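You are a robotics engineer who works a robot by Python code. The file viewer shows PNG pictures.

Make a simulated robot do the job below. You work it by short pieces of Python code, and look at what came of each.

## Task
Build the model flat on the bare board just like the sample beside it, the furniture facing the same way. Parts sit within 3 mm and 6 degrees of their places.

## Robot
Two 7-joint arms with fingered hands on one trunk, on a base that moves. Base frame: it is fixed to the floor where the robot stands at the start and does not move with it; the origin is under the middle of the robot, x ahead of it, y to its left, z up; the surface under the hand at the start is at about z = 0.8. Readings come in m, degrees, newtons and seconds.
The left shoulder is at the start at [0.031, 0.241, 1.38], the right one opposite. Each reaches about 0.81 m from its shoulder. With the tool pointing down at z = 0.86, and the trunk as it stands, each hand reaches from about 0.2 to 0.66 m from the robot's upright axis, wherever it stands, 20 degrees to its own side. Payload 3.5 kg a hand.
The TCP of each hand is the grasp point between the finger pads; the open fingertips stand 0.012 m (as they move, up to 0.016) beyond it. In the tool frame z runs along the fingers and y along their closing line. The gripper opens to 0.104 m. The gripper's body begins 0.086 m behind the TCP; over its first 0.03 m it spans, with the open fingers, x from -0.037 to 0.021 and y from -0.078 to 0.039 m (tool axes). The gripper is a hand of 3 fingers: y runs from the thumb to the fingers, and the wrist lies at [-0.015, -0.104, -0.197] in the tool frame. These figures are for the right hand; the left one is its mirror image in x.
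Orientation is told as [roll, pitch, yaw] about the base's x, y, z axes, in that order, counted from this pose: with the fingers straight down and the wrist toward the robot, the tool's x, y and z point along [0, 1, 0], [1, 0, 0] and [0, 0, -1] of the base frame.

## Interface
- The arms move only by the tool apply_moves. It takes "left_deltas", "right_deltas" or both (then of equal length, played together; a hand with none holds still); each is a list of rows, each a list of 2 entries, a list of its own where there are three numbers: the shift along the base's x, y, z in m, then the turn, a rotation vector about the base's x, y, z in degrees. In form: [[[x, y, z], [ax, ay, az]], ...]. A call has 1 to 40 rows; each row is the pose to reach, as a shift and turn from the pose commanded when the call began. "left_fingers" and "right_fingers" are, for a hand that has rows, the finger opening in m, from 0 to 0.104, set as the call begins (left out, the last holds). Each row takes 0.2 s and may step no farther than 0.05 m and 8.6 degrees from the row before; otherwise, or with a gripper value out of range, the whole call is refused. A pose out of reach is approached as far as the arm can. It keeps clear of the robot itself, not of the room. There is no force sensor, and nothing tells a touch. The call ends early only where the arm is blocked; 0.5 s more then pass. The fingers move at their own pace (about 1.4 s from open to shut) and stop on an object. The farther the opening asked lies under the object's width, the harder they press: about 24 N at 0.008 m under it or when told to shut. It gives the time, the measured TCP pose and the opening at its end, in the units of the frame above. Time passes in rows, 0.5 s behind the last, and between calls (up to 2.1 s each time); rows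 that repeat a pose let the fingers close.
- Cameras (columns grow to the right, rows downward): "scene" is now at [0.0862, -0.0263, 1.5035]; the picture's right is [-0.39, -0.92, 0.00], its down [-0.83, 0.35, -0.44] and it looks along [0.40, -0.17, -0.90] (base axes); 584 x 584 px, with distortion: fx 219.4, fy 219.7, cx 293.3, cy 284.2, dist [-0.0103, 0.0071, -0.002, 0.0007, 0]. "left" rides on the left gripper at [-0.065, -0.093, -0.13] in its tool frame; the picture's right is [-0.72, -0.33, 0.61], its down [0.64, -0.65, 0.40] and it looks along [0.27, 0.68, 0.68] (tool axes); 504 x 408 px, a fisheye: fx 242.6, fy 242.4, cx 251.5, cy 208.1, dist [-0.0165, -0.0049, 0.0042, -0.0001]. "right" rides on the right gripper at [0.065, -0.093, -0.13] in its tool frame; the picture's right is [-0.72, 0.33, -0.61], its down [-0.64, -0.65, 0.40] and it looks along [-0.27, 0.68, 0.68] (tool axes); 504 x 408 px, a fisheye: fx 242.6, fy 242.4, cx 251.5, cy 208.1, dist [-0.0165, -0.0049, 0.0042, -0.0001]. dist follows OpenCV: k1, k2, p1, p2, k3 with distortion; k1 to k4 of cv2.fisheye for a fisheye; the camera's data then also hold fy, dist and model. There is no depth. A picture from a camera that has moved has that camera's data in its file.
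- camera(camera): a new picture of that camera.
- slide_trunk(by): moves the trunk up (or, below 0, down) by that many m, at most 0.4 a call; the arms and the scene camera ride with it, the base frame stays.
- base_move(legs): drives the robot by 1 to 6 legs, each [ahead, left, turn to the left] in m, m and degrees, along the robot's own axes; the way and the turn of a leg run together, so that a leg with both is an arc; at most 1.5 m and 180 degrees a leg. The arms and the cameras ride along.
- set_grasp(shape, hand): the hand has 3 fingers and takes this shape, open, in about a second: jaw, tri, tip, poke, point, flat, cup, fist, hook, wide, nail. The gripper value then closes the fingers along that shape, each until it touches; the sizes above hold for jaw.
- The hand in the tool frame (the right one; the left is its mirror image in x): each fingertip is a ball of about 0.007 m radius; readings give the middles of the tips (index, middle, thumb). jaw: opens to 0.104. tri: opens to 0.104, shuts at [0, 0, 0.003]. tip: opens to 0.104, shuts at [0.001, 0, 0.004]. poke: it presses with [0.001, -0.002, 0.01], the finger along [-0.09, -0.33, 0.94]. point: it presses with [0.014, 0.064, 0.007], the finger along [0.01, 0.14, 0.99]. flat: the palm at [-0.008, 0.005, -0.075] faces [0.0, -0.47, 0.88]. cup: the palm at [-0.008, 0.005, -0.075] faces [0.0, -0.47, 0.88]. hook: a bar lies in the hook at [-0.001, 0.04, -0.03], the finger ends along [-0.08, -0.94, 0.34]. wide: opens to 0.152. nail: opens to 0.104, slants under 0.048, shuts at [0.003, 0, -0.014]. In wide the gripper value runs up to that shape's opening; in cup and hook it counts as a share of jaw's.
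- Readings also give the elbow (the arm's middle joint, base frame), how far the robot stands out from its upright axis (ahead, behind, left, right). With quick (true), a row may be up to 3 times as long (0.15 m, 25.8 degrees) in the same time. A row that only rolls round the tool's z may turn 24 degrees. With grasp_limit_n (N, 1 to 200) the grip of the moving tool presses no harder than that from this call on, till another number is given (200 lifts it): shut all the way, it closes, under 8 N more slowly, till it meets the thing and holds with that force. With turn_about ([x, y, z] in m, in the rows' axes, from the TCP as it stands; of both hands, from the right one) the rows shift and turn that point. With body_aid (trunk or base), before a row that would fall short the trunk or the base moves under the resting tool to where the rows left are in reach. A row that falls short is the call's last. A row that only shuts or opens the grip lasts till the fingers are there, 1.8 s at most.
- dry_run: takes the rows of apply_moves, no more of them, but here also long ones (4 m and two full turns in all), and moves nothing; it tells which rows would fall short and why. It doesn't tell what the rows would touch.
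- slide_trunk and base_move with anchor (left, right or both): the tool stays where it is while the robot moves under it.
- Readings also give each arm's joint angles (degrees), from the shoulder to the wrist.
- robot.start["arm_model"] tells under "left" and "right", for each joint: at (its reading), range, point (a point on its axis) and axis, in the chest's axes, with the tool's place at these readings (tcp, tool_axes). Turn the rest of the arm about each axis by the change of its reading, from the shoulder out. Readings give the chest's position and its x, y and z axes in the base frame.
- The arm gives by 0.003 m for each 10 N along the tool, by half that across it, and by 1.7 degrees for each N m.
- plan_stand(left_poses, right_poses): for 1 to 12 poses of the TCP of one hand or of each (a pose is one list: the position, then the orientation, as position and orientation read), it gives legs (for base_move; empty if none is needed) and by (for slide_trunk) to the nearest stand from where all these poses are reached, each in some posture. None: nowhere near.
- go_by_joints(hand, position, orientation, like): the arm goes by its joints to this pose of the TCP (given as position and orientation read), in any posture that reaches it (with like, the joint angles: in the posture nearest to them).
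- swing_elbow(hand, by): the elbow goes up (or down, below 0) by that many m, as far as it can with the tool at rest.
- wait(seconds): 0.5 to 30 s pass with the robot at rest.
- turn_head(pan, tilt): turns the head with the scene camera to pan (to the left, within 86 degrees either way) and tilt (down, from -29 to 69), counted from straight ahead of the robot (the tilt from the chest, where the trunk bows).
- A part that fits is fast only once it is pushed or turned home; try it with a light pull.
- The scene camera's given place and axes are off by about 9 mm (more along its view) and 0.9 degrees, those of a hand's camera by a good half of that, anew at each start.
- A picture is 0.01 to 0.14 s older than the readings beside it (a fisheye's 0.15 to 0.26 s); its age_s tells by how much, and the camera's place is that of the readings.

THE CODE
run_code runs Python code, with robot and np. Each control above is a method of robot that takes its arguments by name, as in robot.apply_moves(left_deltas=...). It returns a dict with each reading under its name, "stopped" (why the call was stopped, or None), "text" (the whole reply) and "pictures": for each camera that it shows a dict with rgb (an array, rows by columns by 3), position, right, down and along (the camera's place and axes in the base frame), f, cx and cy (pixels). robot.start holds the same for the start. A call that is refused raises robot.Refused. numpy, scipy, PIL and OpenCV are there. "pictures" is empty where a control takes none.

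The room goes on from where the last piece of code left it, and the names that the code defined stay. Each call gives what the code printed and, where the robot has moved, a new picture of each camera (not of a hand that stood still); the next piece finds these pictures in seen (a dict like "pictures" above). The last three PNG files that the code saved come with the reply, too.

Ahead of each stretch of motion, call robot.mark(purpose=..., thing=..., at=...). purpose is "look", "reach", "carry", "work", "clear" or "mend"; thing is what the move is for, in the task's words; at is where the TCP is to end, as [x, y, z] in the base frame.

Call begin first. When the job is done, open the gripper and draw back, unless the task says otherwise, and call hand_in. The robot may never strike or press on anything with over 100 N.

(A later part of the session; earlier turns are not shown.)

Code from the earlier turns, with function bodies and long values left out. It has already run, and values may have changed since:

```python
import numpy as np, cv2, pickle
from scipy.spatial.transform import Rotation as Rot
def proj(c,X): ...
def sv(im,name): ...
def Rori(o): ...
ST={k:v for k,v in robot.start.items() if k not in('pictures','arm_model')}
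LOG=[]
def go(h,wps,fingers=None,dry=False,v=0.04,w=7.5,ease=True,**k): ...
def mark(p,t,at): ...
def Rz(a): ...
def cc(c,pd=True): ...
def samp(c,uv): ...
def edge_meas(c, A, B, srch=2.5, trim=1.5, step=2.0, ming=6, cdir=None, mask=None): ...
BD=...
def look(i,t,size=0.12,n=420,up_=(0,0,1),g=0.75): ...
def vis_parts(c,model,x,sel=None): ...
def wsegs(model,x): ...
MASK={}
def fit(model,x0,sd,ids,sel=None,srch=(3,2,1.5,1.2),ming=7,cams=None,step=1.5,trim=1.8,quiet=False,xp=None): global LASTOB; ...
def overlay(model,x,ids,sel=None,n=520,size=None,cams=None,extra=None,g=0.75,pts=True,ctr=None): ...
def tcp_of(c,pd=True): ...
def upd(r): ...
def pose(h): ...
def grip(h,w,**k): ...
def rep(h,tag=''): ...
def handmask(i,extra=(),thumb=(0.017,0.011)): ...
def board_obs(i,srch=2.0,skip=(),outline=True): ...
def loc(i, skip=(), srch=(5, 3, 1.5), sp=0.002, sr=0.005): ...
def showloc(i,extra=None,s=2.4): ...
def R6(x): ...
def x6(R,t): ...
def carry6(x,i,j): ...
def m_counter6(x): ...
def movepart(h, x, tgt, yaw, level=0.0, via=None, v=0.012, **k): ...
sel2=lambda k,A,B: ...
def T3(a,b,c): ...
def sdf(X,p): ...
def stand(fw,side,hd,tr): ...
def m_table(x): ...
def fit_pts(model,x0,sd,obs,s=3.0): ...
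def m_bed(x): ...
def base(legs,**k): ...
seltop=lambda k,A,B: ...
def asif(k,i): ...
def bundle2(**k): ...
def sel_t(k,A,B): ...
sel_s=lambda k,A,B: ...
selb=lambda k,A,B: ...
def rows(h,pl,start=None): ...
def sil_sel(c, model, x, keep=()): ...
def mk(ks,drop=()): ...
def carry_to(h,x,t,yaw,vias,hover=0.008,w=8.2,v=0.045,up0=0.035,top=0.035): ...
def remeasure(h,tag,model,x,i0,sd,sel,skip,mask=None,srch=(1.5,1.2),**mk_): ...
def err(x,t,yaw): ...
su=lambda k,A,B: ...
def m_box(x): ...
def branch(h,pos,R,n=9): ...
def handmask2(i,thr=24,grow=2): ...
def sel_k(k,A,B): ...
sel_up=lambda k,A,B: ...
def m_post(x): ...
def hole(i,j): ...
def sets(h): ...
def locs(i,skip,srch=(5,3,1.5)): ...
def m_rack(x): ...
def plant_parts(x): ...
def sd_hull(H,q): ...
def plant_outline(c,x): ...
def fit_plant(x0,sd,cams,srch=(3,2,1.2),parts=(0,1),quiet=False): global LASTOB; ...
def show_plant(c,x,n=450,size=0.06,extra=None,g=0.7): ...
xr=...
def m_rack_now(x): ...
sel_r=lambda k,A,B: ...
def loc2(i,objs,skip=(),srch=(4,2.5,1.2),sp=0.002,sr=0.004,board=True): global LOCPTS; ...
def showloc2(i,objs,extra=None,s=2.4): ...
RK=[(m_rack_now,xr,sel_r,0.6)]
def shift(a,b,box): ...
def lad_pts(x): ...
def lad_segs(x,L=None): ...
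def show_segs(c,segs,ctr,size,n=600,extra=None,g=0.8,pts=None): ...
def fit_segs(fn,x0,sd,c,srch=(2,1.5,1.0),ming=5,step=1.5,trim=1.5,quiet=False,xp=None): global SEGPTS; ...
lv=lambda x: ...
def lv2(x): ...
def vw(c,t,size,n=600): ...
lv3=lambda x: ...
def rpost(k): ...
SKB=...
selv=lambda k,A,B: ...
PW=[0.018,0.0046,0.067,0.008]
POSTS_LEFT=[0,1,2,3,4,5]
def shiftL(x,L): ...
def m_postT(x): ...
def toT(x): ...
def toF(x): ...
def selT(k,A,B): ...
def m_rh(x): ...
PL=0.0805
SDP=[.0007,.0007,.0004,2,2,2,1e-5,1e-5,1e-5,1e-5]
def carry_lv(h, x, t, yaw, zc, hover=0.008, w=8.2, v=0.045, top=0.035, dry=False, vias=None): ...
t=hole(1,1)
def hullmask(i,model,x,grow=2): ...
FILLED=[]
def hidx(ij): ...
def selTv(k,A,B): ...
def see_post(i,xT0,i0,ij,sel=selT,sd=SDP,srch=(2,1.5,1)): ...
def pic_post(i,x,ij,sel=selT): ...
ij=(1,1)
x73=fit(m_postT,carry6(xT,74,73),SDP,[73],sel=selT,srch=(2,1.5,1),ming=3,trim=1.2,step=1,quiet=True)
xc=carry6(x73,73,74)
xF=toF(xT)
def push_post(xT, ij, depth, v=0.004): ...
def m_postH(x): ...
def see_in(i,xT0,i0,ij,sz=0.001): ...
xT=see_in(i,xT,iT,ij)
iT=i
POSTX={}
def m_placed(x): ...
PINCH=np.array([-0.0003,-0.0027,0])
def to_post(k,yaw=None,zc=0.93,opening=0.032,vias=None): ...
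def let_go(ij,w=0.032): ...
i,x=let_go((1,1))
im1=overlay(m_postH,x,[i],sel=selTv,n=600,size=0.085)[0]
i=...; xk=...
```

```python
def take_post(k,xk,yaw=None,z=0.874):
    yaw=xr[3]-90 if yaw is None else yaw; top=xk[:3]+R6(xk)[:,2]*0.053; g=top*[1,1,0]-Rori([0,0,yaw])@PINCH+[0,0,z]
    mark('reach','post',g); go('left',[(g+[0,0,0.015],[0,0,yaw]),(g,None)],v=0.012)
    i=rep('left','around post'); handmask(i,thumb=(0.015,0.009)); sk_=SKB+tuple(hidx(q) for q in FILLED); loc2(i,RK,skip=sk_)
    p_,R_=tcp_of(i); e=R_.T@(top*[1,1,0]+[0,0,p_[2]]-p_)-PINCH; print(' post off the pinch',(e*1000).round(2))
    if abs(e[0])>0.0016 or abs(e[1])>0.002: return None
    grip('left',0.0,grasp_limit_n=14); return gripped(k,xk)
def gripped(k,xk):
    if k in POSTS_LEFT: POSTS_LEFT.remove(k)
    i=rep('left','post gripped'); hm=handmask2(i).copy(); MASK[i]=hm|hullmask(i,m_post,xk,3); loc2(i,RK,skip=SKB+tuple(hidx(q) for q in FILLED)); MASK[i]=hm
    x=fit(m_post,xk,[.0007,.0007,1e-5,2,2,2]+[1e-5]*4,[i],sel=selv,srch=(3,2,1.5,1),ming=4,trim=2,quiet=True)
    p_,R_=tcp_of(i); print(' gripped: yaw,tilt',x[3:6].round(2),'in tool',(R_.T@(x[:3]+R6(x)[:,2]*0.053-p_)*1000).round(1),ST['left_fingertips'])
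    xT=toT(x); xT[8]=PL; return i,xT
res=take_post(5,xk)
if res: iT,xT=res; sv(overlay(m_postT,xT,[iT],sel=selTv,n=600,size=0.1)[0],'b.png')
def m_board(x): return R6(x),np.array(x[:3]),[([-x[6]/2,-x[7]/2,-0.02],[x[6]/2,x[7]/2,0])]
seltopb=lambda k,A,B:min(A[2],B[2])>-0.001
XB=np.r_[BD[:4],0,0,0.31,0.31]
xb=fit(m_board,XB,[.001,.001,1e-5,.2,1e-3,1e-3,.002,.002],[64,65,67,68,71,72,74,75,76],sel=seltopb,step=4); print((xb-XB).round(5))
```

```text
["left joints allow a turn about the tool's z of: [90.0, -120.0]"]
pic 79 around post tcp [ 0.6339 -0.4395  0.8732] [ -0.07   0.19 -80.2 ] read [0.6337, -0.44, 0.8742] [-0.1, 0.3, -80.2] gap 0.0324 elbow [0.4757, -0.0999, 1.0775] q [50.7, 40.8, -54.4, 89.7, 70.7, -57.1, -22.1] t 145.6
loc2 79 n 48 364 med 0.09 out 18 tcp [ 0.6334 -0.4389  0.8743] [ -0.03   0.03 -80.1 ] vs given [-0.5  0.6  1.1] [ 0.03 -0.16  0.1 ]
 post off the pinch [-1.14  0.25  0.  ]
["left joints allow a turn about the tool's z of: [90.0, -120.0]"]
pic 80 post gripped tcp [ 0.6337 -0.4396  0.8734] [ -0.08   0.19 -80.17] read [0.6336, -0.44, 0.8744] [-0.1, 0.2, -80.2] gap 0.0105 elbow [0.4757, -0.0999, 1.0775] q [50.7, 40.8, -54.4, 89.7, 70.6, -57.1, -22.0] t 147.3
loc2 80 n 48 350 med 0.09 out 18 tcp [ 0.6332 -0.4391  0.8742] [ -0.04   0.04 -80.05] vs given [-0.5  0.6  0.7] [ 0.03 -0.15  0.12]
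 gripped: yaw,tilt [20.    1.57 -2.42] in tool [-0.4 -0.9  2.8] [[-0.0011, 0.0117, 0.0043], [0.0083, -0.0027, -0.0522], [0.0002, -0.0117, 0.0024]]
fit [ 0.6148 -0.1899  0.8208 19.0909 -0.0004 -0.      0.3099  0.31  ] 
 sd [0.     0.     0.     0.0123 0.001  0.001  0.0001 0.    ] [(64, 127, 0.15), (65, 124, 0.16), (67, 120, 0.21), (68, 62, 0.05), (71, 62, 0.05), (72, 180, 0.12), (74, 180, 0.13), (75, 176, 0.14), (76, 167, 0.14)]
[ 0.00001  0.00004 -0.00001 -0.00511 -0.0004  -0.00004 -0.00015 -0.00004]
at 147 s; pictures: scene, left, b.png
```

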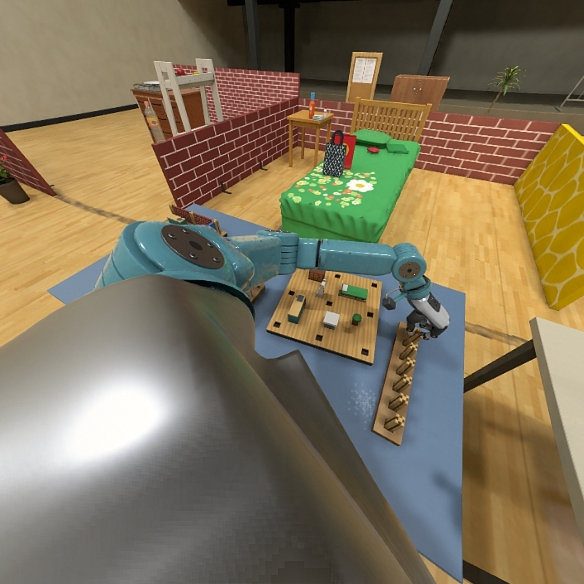

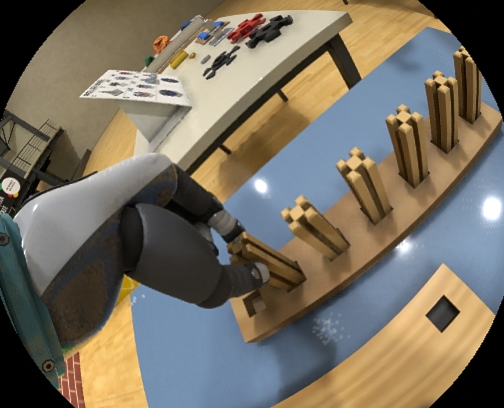

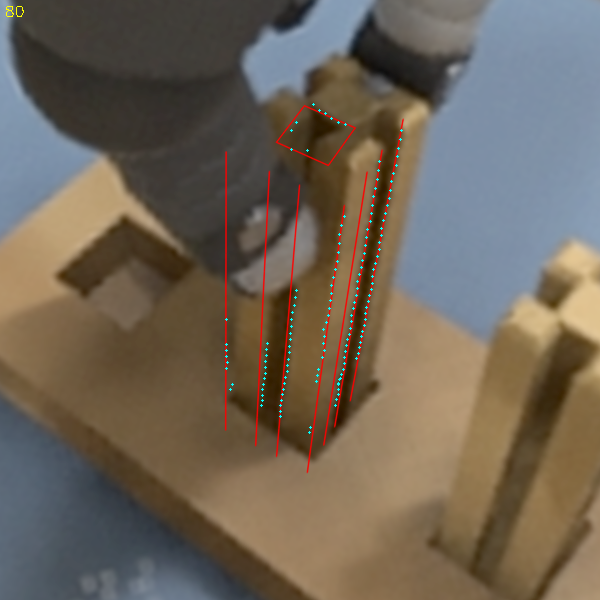

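```python
def score(model,x,i,sel,srch=0.7):
    c=cc(i); S=wsegs(model,x); n=0
    for k,a,b in vis_parts(c,model,x,sel):
        d=S[k,1]-S[k,0]; n+=len(edge_meas(c,S[k,0]+d*a,S[k,0]+d*b,srch=srch,ming=5,mask=MASK.get(i),step=1.5,trim=1.8))
    return n
def multi(model,starts,sd,i,sel,top=3,**k):
    sc=[score(model,x,i,sel,1.2) for x in starts]; out=[]
    for j in np.argsort(sc)[::-1][:top]:
        x=fit(model,starts[j],sd,[i],sel=sel,quiet=True,**k); out.append((score(model,x,i,sel,0.5),x))
    out.sort(key=lambda o:-o[0]); print(' scores',[o[0] for o in out]); return out[0][1]
def gripfit(i,xk):
    st=[np.r_[xk[:4],a,b,xk[6:]] for a in np.arange(-4.5,4.6,1.5) for b in np.arange(-4.5,4.6,1.5)]
    x=multi(m_post,st,[.0007,.0007,1e-5,2,2,2]+[1e-5]*4,i,selv,srch=(1.5,1.2,1),ming=4,trim=2)
    p_,R_=tcp_of(i); print(' gripped: yaw,tilt',x[3:6].round(2),'in tool',(R_.T@(x[:3]+R6(x)[:,2]*0.053-p_)*1000).round(1),ST['left_fingertips'])
    xT=toT(x); xT[8]=PL; return xT
xT=gripfit(80,xk); iT=80
sv(overlay(m_postT,xT,[iT],sel=selTv,n=600,size=0.1)[0],'b.png')
```

```text
scores [191, 189, 178]
 gripped: yaw,tilt [ 8.34  4.15 -0.83] in tool [-1.9  1.6  2.9] [[-0.0011, 0.0117, 0.0043], [0.0083, -0.0027, -0.0522], [0.0002, -0.0117, 0.0024]]
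at 147 s; pictures: b.png
```

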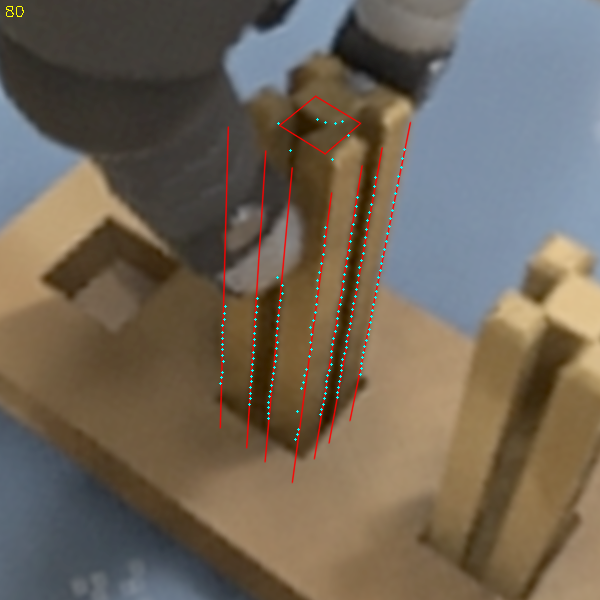

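```python
def gripfit(i,xk):
    st=[]
    for a in np.arange(-7.5,7.6,1.25):
        for b in np.arange(-5,5.1,1.25):
            x=np.r_[xk[:4],a,b,xk[6:]]; x[:2]+=R6(x)[:2,2]*0.006; st.append(x)
    x=multi(m_post,st,[.0007,.0007,.0005,2,2,2]+[1e-5]*4,i,selv,top=6,srch=(1.5,1.2,1),ming=4,trim=2)
    p_,R_=tcp_of(i); print(' gripped:',(x[:3]-xk[:3]).round(4),'yaw,tilt',x[3:6].round(2),'in tool',(R_.T@(x[:3]+R6(x)[:,2]*0.053-p_)*1000).round(1),ST['left_fingertips'])
    xT=toT(x); xT[8]=PL; return xT
xT=gripfit(80,xk); iT=80
sv(np.hstack([overlay(m_postT,xT,[iT],sel=selTv,n=700,size=0.1)[0],look(80,xT[:3],0.05,700)['rgb']]),'b.png')
```

```text
scores [211, 211, 210, 202, 194, 189]
 gripped: [ 0.0006 -0.0002 -0.    ] yaw,tilt [7.55 7.86 1.99] in tool [0.  5.2 3.3] [[-0.0011, 0.0117, 0.0043], [0.0083, -0.0027, -0.0522], [0.0002, -0.0117, 0.0024]]
at 147 s; pictures: b.png
```

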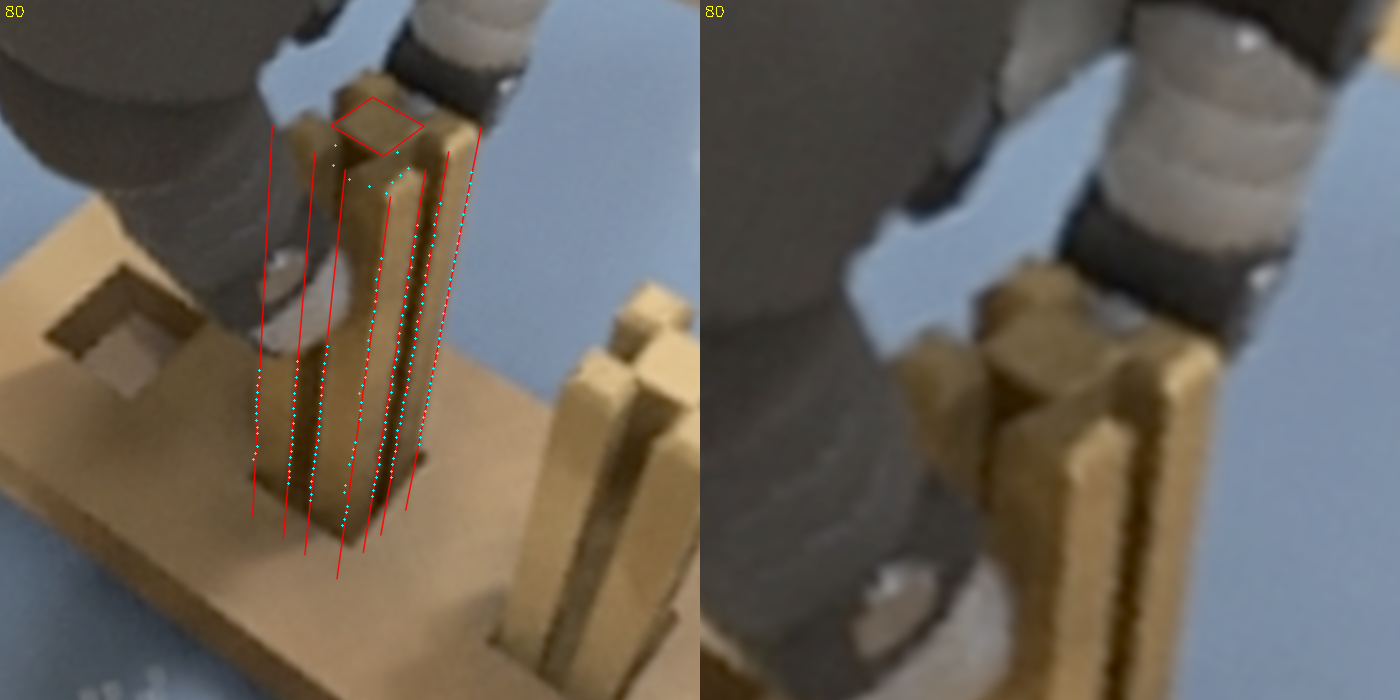

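```python
def draw_out(xT,k,iT):
    p_,R_=pose('left'); g=xT[:3]-R6(xT)[:,2]*0.014; d=(rpost(k)-g)*[1,1,0]*0.9; print(' ease',(d*1000).round(1))
    mark('carry','post',p_+d+[0,0,0.035])
    go('left',[(p_+d+[0,0,0.003],None,0.0042),(p_+d+[0,0,0.019],None,0.008),(p_+d+[0,0,0.035],None,0.016)],ease=False)
    i=rep('left','post out'); hm=handmask2(i).copy(); xa=carry6(xT,iT,i); MASK[i]=hm|hullmask(i,m_postT,xa,6); loc2(i,RK,skip=SKB+tuple(hidx(q) for q in FILLED)); MASK[i]=hm
    return i,handfit(i,carry6(xT,iT,i))
def handfit(i,xa,rng=(9,4)):
    # the post may have pivoted in the pinch
    g=xa[:3]-R6(xa)[:,2]*0.014; st=[]; p_,R_=tcp_of(i)
    for a in np.arange(-rng[0],rng[0]+.1,1.0):
        for b in np.arange(-rng[1],rng[1]+.1,1.33):
            R=Rot.from_rotvec(R_@[a,b,0],degrees=True).as_matrix()@R6(xa); st.append(np.r_[x6(R,g+R[:,2]*0.014),xa[6:]])
    x=multi(m_postT,st,SDP,i,selT,top=4,srch=(1.5,1.2,1),ming=3,trim=1.2,step=1)
    print(' in hand: yaw,tilt',x[3:6].round(2),'top in tool',(R_.T@(x[:3]-p_)*1000).round(1),'axis',np.degrees(R_.T@R6(x)[:,2])[:2].round(1)); return x
iT,xT=draw_out(xT,5,iT)
sv(np.hstack([overlay(m_postT,xT,[iT],sel=selT,n=700,size=0.1)[0],look(iT,xT[:3]-[0,0,0.04],0.1,700)['rgb']]),'b.png')
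```

```text
ease [-2.1  6.6 -0. ]
["left joints allow a turn about the tool's z of: [140.0, -180.0]"]
pic 81 post out tcp [ 0.6312 -0.4315  0.9075] [ -0.06   0.26 -80.11] read [0.6318, -0.4313, 0.9096] [-0.1, 0.2, -80.2] gap 0.0094 elbow [0.4832, -0.0889, 1.0936] q [52.5, 43.6, -52.8, 94.7, 71.9, -60.9, -19.0] t 148.9
loc2 81 n 57 293 med 0.23 out 59 tcp [ 0.6315 -0.4314  0.9088] [ -0.13   0.2  -79.99] vs given [0.3 0.1 1.3] [-0.07 -0.06  0.12]
 scores [259, 259, 251, 251]
 in hand: yaw,tilt [9.99 6.18 1.95] top in tool [  0.5   6.7 -11. ] axis [0.7 6.2]
at 149 s; pictures: scene, left, b.png
```

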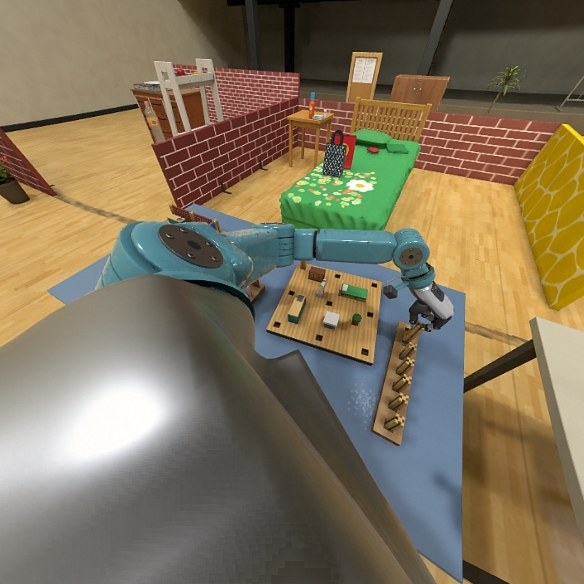

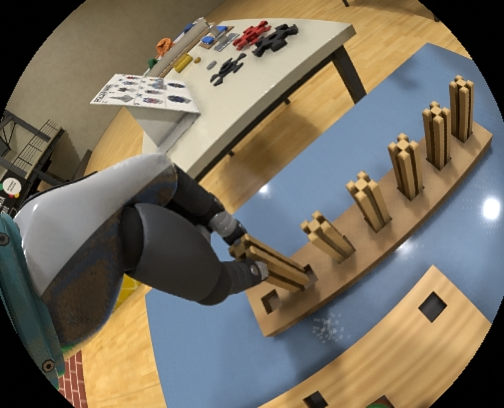

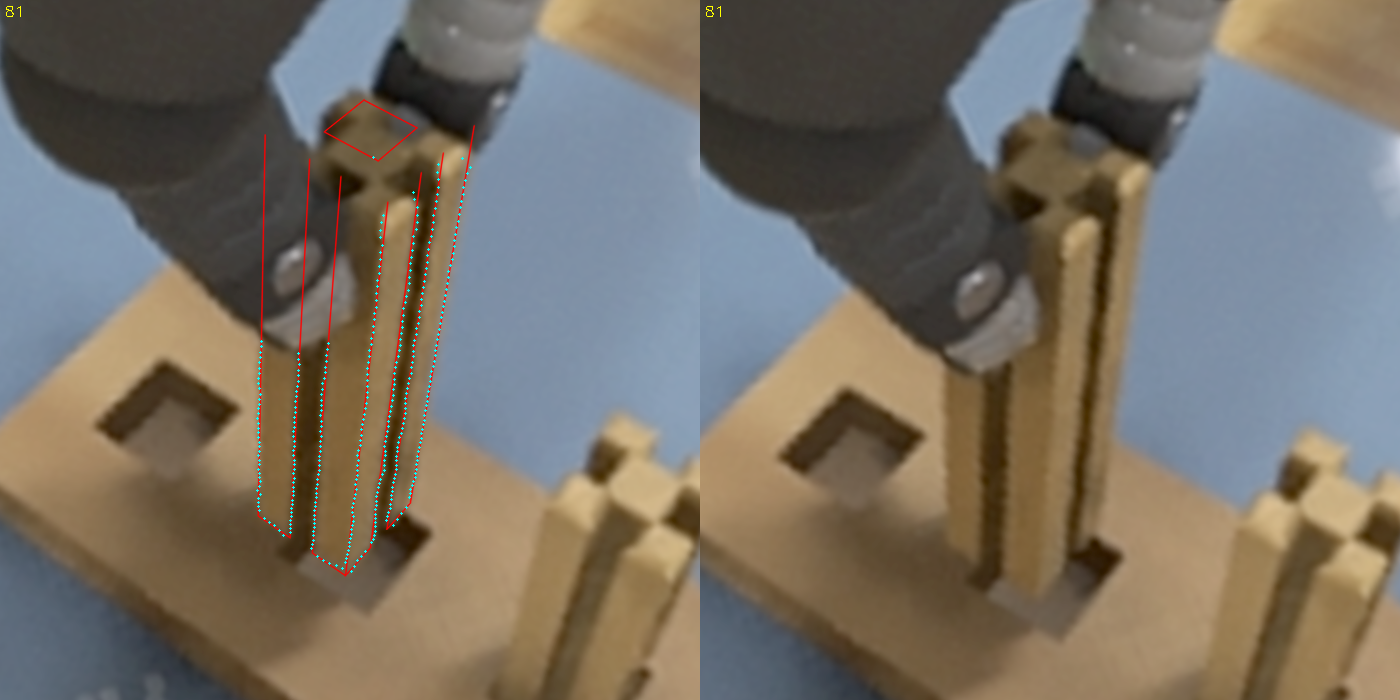

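```python
BO=[(m_board,XB,seltopb,0.7)]
i=81; hm=handmask2(i).copy(); MASK[i]=hm|hullmask(i,m_postT,xT,5)
loc2(i,BO,skip=SKB+(8,))
xr2=fit(m_rack_now,xr,[.003,.003,1e-5,1,1e-3,1e-3]+[1e-6]*5,[i],sel=sel_r,srch=(3,2,1.2)); print((xr2-xr)[:4].round(4))
sv(showloc2(i,[(m_rack_now,xr2,sel_r,1)]),'a.png')
MASK[i]=hm
```

```text
loc2 81 n 57 79 med 0.06 out 0 tcp [ 0.6311 -0.4315  0.9086] [  0.     0.25 -80.05] vs given [-0.1  0.   1.1] [ 0.07 -0.01  0.05]
fit [ 0.5428 -0.4517  0.8184 10.4774 -0.0018  0.0185  0.3199  0.06    0.045   0.0178  0.066 ] 
 sd [0.     0.     0.     0.0156 0.001  0.001  0.     0.     0.     0.     0.    ] [(81, 636, 0.08)]
[-0.0003  0.001  -0.      0.3874]
at 149 s; pictures: a.png
```

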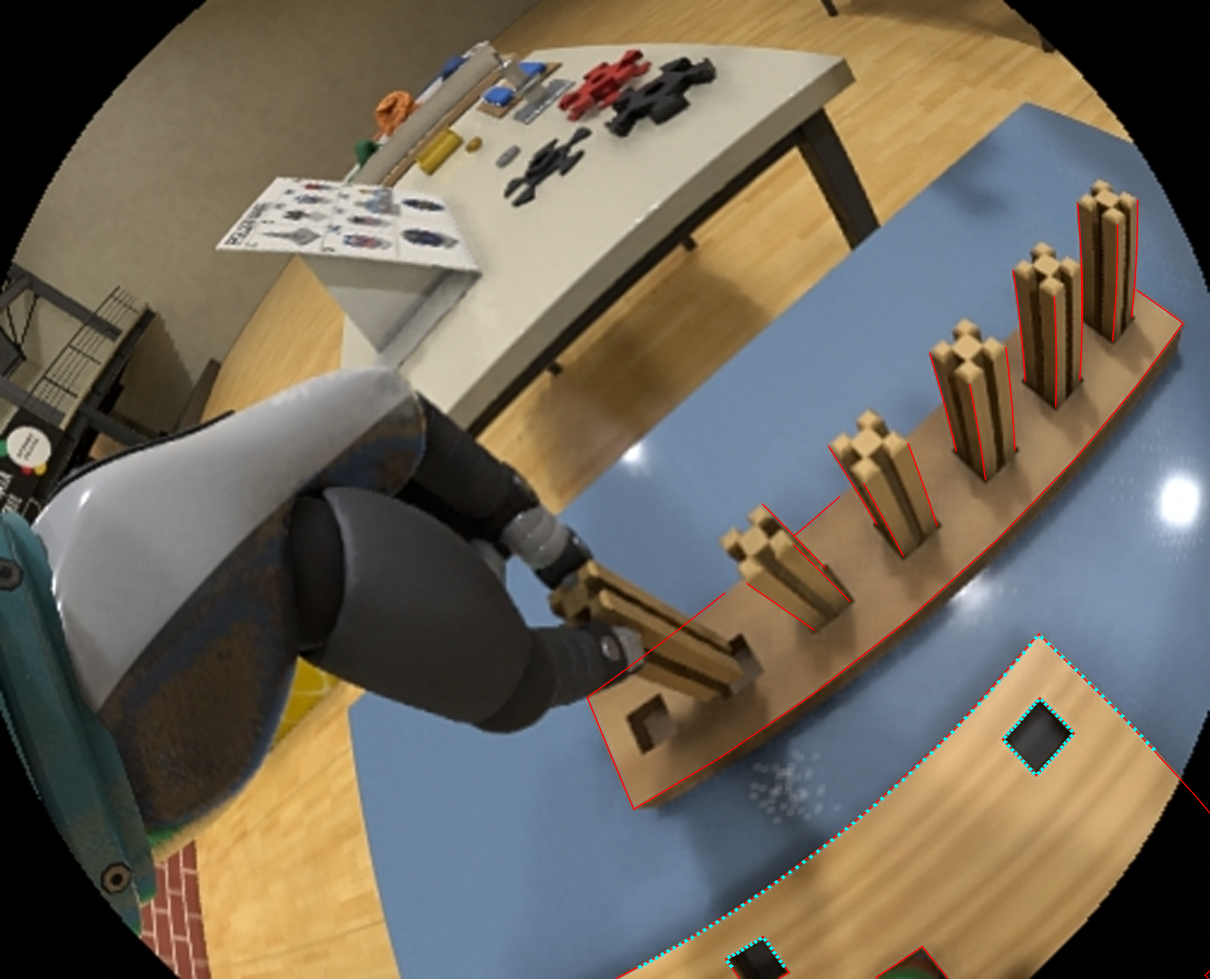

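```python
xr[:4]=xr2[:4]; RK=[(m_rack_now,xr,sel_r,0.6)]
xa=xT.copy(); c=cc(81); p_,R_=tcp_of(81); out=[]
for s in (0,2,4,6):
  for a in (3,4.5,6):
    for dy in (0,-2,-4):
        x=xa.copy(); x[4]=a; x[5]=1.5; x[:3]+=R_@np.array([0,dy,s])*1e-3; out.append(x)
x=multi(m_postT,out,[.002,.002,.002,2,2,2]+[1e-5]*4,81,selT,top=10,srch=(2,1.5,1),ming=3,trim=1.2,step=1)
print(x[:6].round(4),(R_.T@(x[:3]-p_)*1000).round(1))
x=fit(m_postT,x,[.002,.002,.002,2,2,2]+[1e-5]*4,[81],sel=selT,srch=(1.5,1,1),ming=3,trim=1.2,step=1)
print((R_.T@(x[:3]-p_)*1000).round(1),np.degrees(R_.T@R6(x)[:,2])[:2].round(1))
sv(np.hstack([overlay(m_postT,x,[81],sel=selT,n=700,size=0.1)[0],look(81,x[:3],0.05,700)['rgb']]),'b.png')
```

```text
scores [261, 261, 259, 256, 255, 255, 255, 254, 254, 253]
[ 0.6323 -0.4376  0.9215 10.18    6.293   1.921 ] [  0.2   6.2 -12.9]
fit [ 0.6323 -0.4376  0.9216 10.2052  6.256   1.8952  0.018   0.0046  0.0805  0.008 ] 
 sd [0.0003 0.0004 0.0005 0.2011 0.2679 0.2122 0.     0.     0.     0.    ] [(81, 401, 0.12)]
[  0.1   6.1 -13. ] [0.8 6.2]
at 149 s; pictures: b.png
```

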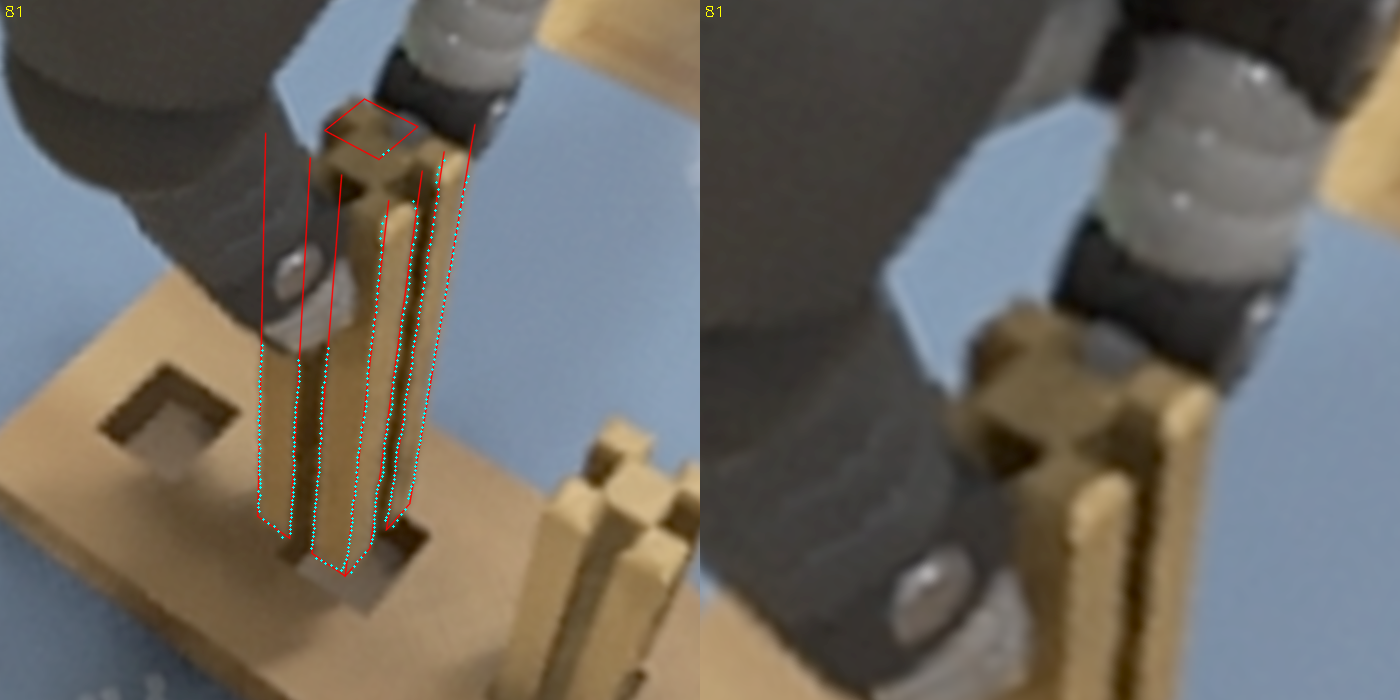

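```python
def handmask3(i):
    m=handmask(i); im=cv2.GaussianBlur(LOG[i]['rgb'],(0,0),0.6).astype(float)
    wood=(im[...,0]-im[...,2])/(im[...,0]+im[...,2]+20)>0.17
    g=((~wood)&(im.max(2)-im.min(2)<30)&(m>0)).astype(np.uint8); g=cv2.morphologyEx(g,cv2.MORPH_OPEN,np.ones((2,2),np.uint8))
    MASK[i]=cv2.dilate(g,np.ones((3,3),np.uint8)); return MASK[i]
def topscore(x,i):
    # light core top against the darker grooves
    c=cc(i); R=R6(x); P=lambda a,b:x[:3]+R@np.array([a,b,0])*1e-3
    lum=lambda pts:samp(c,proj(c,np.array(pts)))@[0.4,0.4,0.2]
    core=lum([P(a,b) for a in(-3,0,3) for b in(-3,0,3)]); o=R.T@(c['position']-x[:3]); sx,sy=np.sign(o[:2])
    g1=lum([P(sx*a,b) for a in(5.2,6.5) for b in(-1.2,0,1.2)]); g2=lum([P(b,sy*a) for a in(5.2,6.5) for b in(-1.2,0,1.2)])
    rib=lum([P(sx*a,sy*b) for a in(4,5.5) for b in(4,5.5)])
    return (core.mean()-core.std()*1.0+rib.mean()-rib.std()*0.5-g1.mean()-g2.mean())/core.mean()
def findtop(x,i,rng=7,step=0.5):
    p_,R_=tcp_of(i); bst=[]
    for a in np.arange(-rng,rng+.01,step):
        for b in np.arange(-rng,rng+.01,step):
            y=x.copy(); y[:2]+=np.array([a,b])*1e-3; bst.append((topscore(y,i),a,b))
    bst.sort(reverse=True); s,a,b=bst[0]; return np.array([a,b,0])*1e-3,s
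print([findtop(POSTX[(1,1)],77),findtop(x73,73)])
d,s=findtop(x,81); print(d,s)
def with_top(x,top):
    f=toF(x)[:3]; z=top-f; z/=np.linalg.norm(z); R=Rot.align_vectors([z],[R6(x)[:,2]])[0].as_matrix()@R6(x); return np.r_[x6(R,top),x[6:]]
handmask3(81)
y=with_top(x,x[:3]+d)
y=fit(m_postT,y,[.001,.001,.001,2,2,2]+[1e-5]*4,[81],sel=selT,srch=(1.5,1,1),ming=3,trim=1.2,step=1)
print((R_.T@(y[:3]-p_)*1000).round(1),np.degrees(R_.T@R6(y)[:,2])[:2].round(1))
sv(np.hstack([overlay(m_postT,y,[81],sel=selT,n=700,size=0.1)[0],cv2.resize((LOG[81]['rgb']*(1-0.6*MASK[81][...,None]))[220:320,215:315].astype(np.uint8),(700,700),interpolation=cv2.INTER_NEAREST)]),'b.png')
```

```text
[(array([-0.0035, -0.0005,  0.    ]), np.float64(1.0758027481662022)), (array([-0.004,  0.   ,  0.   ]), np.float64(1.5092700463110613))]
[-0.005  0.004  0.   ] 1.4503549844512813
fit [ 0.6301 -0.4349  0.9203 10.4187  3.8217 -0.2198  0.018   0.0046  0.0805  0.008 ] 
 sd [0.0002 0.0003 0.0004 0.2012 0.1552 0.1296 0.     0.     0.     0.    ] [(81, 396, 0.12)]
[ -1.6   3.1 -11.6] [-0.9  3.5]
at 149 s; pictures: b.png
```

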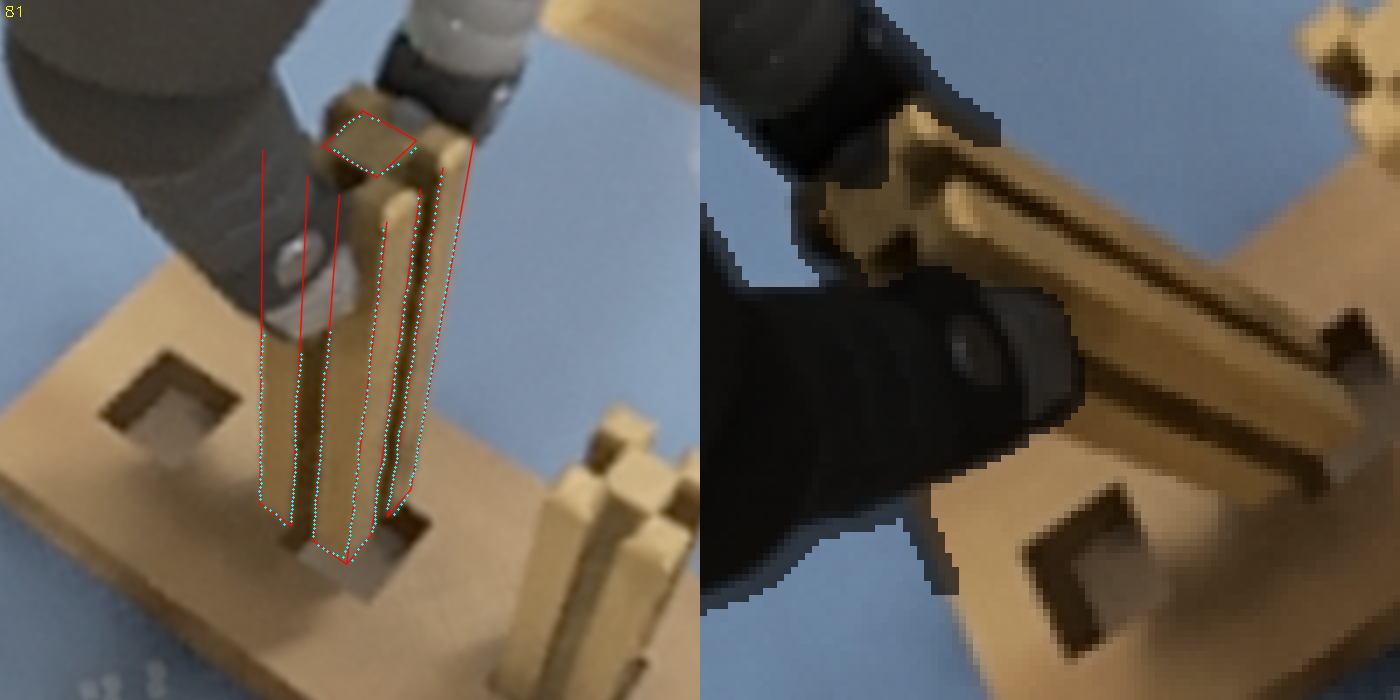

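```python
xT=y.copy(); iT=81
_G=np.array([(a,b) for a in np.arange(-8,8.1,0.8) for b in np.arange(-8,8.1,0.8) if not(a>2 and b>2) and not(b<-4 and abs(a)<3.5)])*1e-3
def toppatch(x,i,D=np.zeros((1,3))):
    c=cc(i); P=x[:3]+np.c_[_G,np.zeros(len(_G))]@R6(x).T; P=(P[None]+D[:,None]).reshape(-1,3)
    v=(samp(c,proj(c,P))@[0.5,0.4,0.1]).reshape(len(D),-1); v=np.log(v.clip(5)); v-=v.mean(1,keepdims=True); return v/np.linalg.norm(v,axis=1,keepdims=True)
TPL=toppatch(x73,73)[0]+toppatch(y,81)[0]; TPL/=np.linalg.norm(TPL)
def findtop(x,i,rng=7,step=0.4):
    D=np.array([(a,b,0) for a in np.arange(-rng,rng+.01,step) for b in np.arange(-rng,rng+.01,step)])*1e-3
    s=toppatch(x,i,D)@TPL; j=np.argmax(s); return D[j],s[j]
print(findtop(x,81),y[:3]-x[:3],findtop(POSTX[(1,1)],77),findtop(x73,73))
def handfit(i,xa,sel=selT,rng=(6,3),sd=None):
    handmask3(i); p_,R_=tcp_of(i); d,s=findtop(xa,i); xa=xa.copy(); xa[:3]+=d; st=[]
    for a in np.arange(-rng[0],rng[0]+.1,1.0):
        for b in np.arange(-rng[1],rng[1]+.1,1.0):
            R=Rot.from_rotvec(R_@[a,b,0],degrees=True).as_matrix()@R6(xa); st.append(np.r_[x6(R,xa[:3]),xa[6:]])
    x=multi(m_postT,st,sd or SDP,i,sel,top=4,srch=(1.5,1.2,1),ming=3,trim=1.2,step=1)
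    print(' top shift',(d*1000).round(1),'ncc %.2f'%s,'yaw,tilt',x[3:6].round(2),'top in tool',(R_.T@(x[:3]-p_)*1000).round(1),'axis',np.degrees(R_.T@R6(x)[:,2])[:2].round(1)); return x
def loc_post(i,xa,ij=None,grow=3):
    hm=handmask2(i).copy(); MASK[i]=hm|hullmask(i,m_postT,xa,grow)
    for q in FILLED: MASK[i]|=hullmask(i,m_postH,POSTX[q],2)
    loc2(i,BO,skip=SKB+tuple(hidx(q) for q in FILLED+([ij] if ij else []))); handmask3(i)
def hover_post(xT,iT,ij,level=0.6,yaw=None,zc=0.905,hover=0.009):
    t=hole(*ij); xF=toF(xT); yaw=BD[3] if yaw is None else yaw
    g=xT[:3]-R6(xT)[:,2]*0.014; R=R6(np.r_[xT[:4],xT[4:6]*level]); xe=toF(np.r_[x6(R,g+R[:,2]*0.014),xT[6:]])
    mark('carry','post',t+[0,0,0.075])
    if not carry_lv('left',xe,t,yaw,zc,hover=hover): return None
    i=rep('left','post over hole'); loc_post(i,carry6(xT,iT,i),None,6); x=handfit(i,carry6(xT,iT,i),rng=(4,3))
    loc_post(i,x,None,2); x=fit(m_postT,x,SDP,[i],sel=selT,srch=(1.5,1,1),ming=3,trim=1.2,step=1,quiet=True); err(toF(x),t,yaw); return i,x
ij=(0,1); t=hole(*ij)
iT,xT=hover_post(xT,iT,ij)
sv(pic_post(iT,xT,ij),'b.png')
```

```text
(array([-0.0034,  0.0038,  0.    ]), np.float64(0.9756728424585288)) [-0.00219093  0.00267797 -0.00136407] (array([-0.0002,  0.0002,  0.    ]), np.float64(0.9114571488700258)) (array([ 0.0002, -0.0002,  0.    ]), np.float64(0.9820593312887245))
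DRY: every row is in reach
["left joints allow a turn about the tool's z of: [140.0, -70.0]"]
pic 82 post over hole tcp [ 0.5713 -0.0647  0.8984] [ -0.74  -2.31 -71.43] read [0.5717, -0.0653, 0.899] [-0.8, -2.3, -71.5] gap 0.0095 elbow [0.3425, 0.0905, 1.2727] q [43.6, 102.3, -78.4, 98.9, 151.3, -37.1, -94.0] t 152.2
loc2 82 n 87 208 med 0.10 out 10 tcp [ 0.5714 -0.0656  0.8995] [ -0.75  -2.3  -71.53] vs given [ 0.1 -0.8  1.1] [-0.02  0.01 -0.1 ]
 scores [261, 261, 261, 261]
 top shift [0.6 0.2 0. ] ncc 0.88 yaw,tilt [20.04 -0.23  2.08] top in tool [ -0.6   3.2 -11.4] axis [1.3 2.7]
loc2 82 n 98 207 med 0.10 out 9 tcp [ 0.5715 -0.0655  0.8996] [ -0.77  -2.29 -71.53] vs given [ 0.2 -0.8  1.1] [-0.04  0.02 -0.1 ]
 error u,v,z mm [-3.51 -0.39  9.71] yaw 0.92 tilt [-0.18  2.17]
at 152 s; pictures: scene, left, b.png
```

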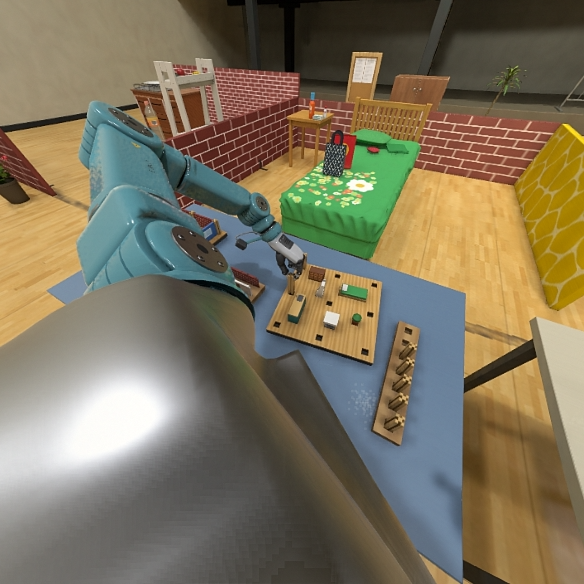

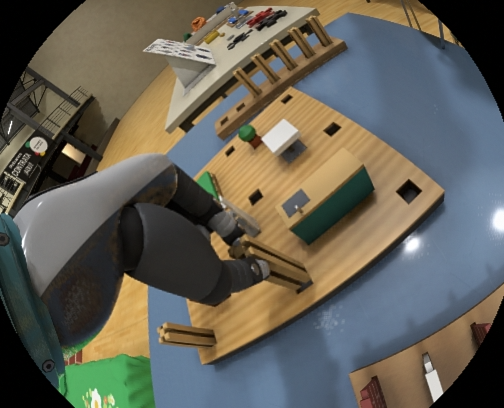

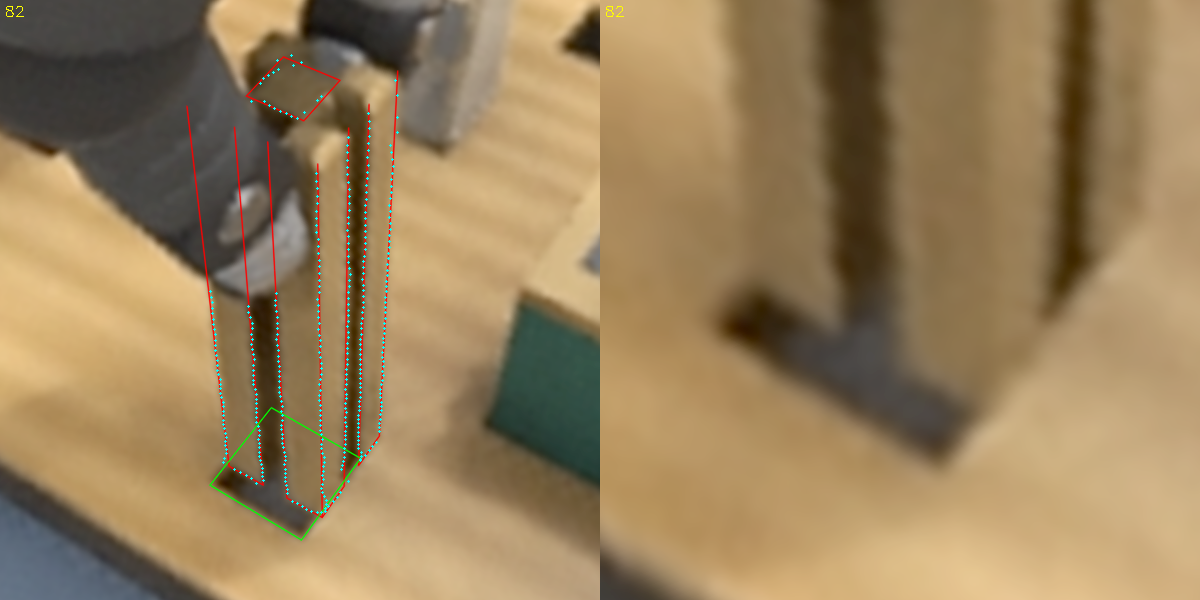

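```python
def see_rim(xT,iT,ij,tag,yaw=None):
    yaw=BD[3] if yaw is None else yaw
    i=rep('left',tag); loc_post(i,carry6(xT,iT,i),ij,3); xa=carry6(xT,iT,i); t=hole(*ij); err(toF(xa),t,yaw)
    x=fit(m_postH if toF(xa)[2]<BD[2] else m_postT,xa,[.0005,.0005,.0001,2,2,2]+[1e-5]*4,[i],sel=selTv,srch=(1.5,1,1),ming=3,trim=2.5,step=1,quiet=True); e=err(toF(x),t,yaw); return i,x,e
mark('carry','post',t+[0,0,0.07])
movepart('left',toF(xT),t+[0,0,0.0018],BD[3],level=1,v=0.0045,ease=False)
iT,xT,e=see_rim(xT,iT,ij,'post rim')
sv(pic_post(iT,xT,ij,selTv),'b.png')
```

```text
["left joints allow a turn about the tool's z of: [140.0, -70.0]"]
pic 83 post rim tcp [ 0.5747 -0.0636  0.8911] [  1.6   -2.88 -72.28] read [0.5738, -0.0634, 0.8916] [1.6, -2.8, -72.4] gap 0.0101 elbow [0.3391, 0.0936, 1.2681] q [44.5, 102.0, -80.7, 99.1, 153.2, -34.9, -98.5] t 152.9
loc2 83 n 89 209 med 0.11 out 19 tcp [ 0.5723 -0.0649  0.893 ] [  0.96  -2.66 -72.06] vs given [-2.4 -1.2  1.9] [-0.65  0.22  0.22]
 error u,v,z mm [-0.49 -0.54  3.04] yaw 0.46 tilt [0.02 0.41]
 error u,v,z mm [-0.28  0.61  3.06] yaw -0.85 tilt [1.02 0.76]
at 153 s; pictures: scene, left, b.png
```

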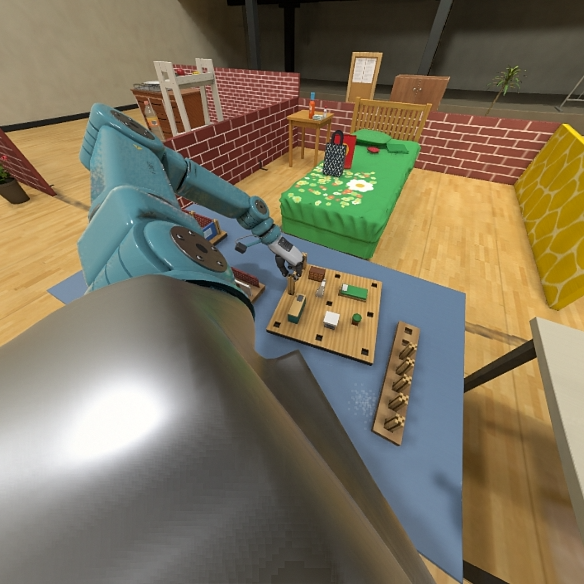

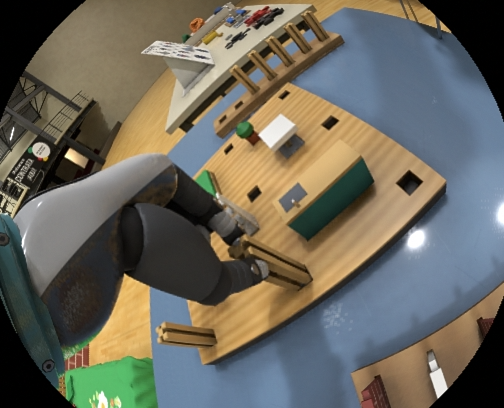

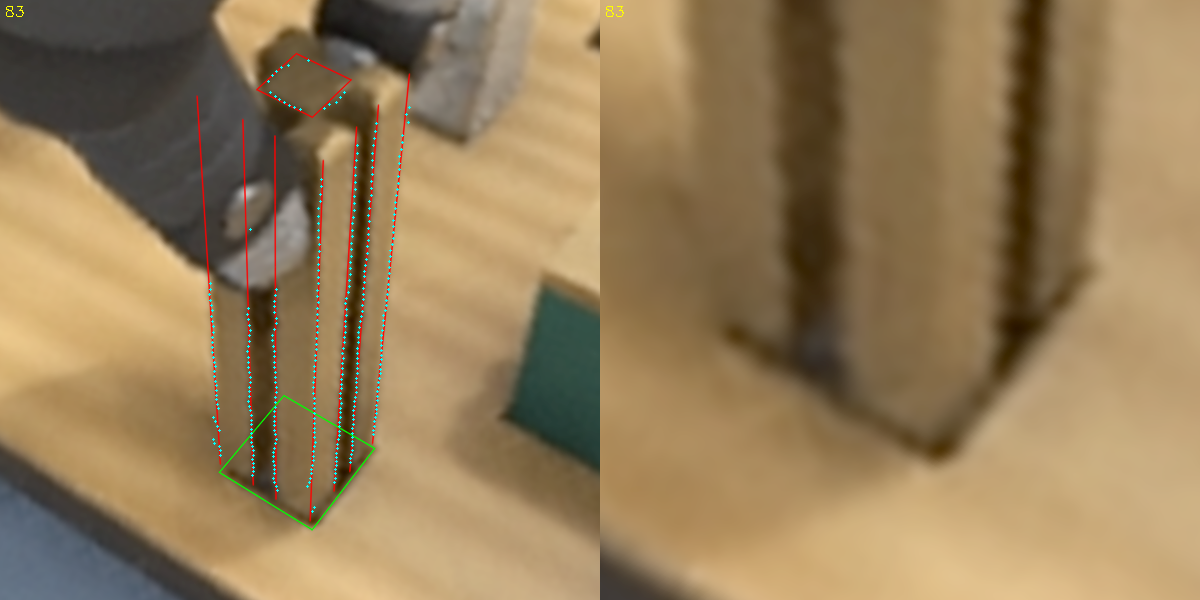

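```python
print(LOG[83].get('age_s'))
iT,xT,e=see_rim(xT,iT,ij,'post rim b')
sv(pic_post(iT,xT,ij,selTv),'b.png')
xb_=fit(m_postT,xT,SDP,[iT],sel=selT,srch=(1,1),ming=3,trim=1.2,step=1,quiet=True); err(toF(xb_),t,BD[3])
```

```text
0.191
pic 84 post rim b tcp [ 0.5747 -0.0636  0.8911] [  1.6   -2.88 -72.28] read [0.5738, -0.0634, 0.8916] [1.6, -2.8, -72.4] gap 0.0101 elbow [0.3391, 0.0936, 1.2681] q [44.5, 102.0, -80.7, 99.1, 153.2, -34.9, -98.5] t 152.9
loc2 84 n 88 209 med 0.11 out 18 tcp [ 0.5723 -0.0649  0.8929] [  0.96  -2.66 -72.06] vs given [-2.4 -1.3  1.8] [-0.65  0.22  0.22]
 error u,v,z mm [-0.28  0.6   3.05] yaw -0.85 tilt [1.02 0.76]
 error u,v,z mm [-0.32  0.66  3.04] yaw -0.80 tilt [1.1  0.87]
 error u,v,z mm [-1.02  1.69  2.62] yaw -0.73 tilt [1.81 1.85]
at 153 s; pictures: b.png
```

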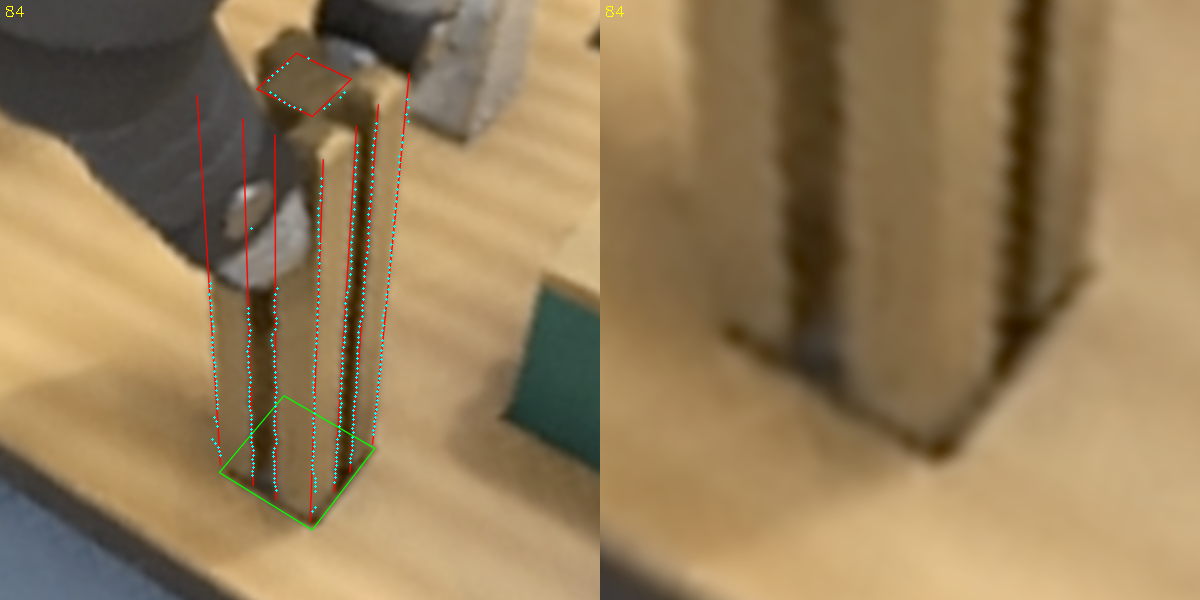

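```python
upd(robot.wait(seconds=0.5))
iT,xT,e=see_rim(xT,iT,ij,'post rim c')
sv(pic_post(iT,xT,ij,selTv),'b.png')
```

```text
pic 85 post rim c tcp [ 0.5747 -0.0639  0.8914] [  1.61  -2.88 -72.3 ] read [0.5738, -0.0636, 0.8918] [1.6, -2.8, -72.4] gap 0.0101 elbow [0.3391, 0.0936, 1.2681] q [44.6, 102.0, -80.7, 99.1, 153.2, -34.9, -98.5] t 153.4
loc2 85 n 89 208 med 0.11 out 19 tcp [ 0.573  -0.0646  0.8915] [  1.56  -2.8  -72.42] vs given [-1.7 -0.7  0.1] [-0.05  0.08 -0.12]
 error u,v,z mm [1.18 0.56 1.62] yaw -1.12 tilt [1.15 0.25]
 error u,v,z mm [0.96 0.87 1.62] yaw -1.05 tilt [1.3  0.47]
at 153 s; pictures: scene, b.png
```

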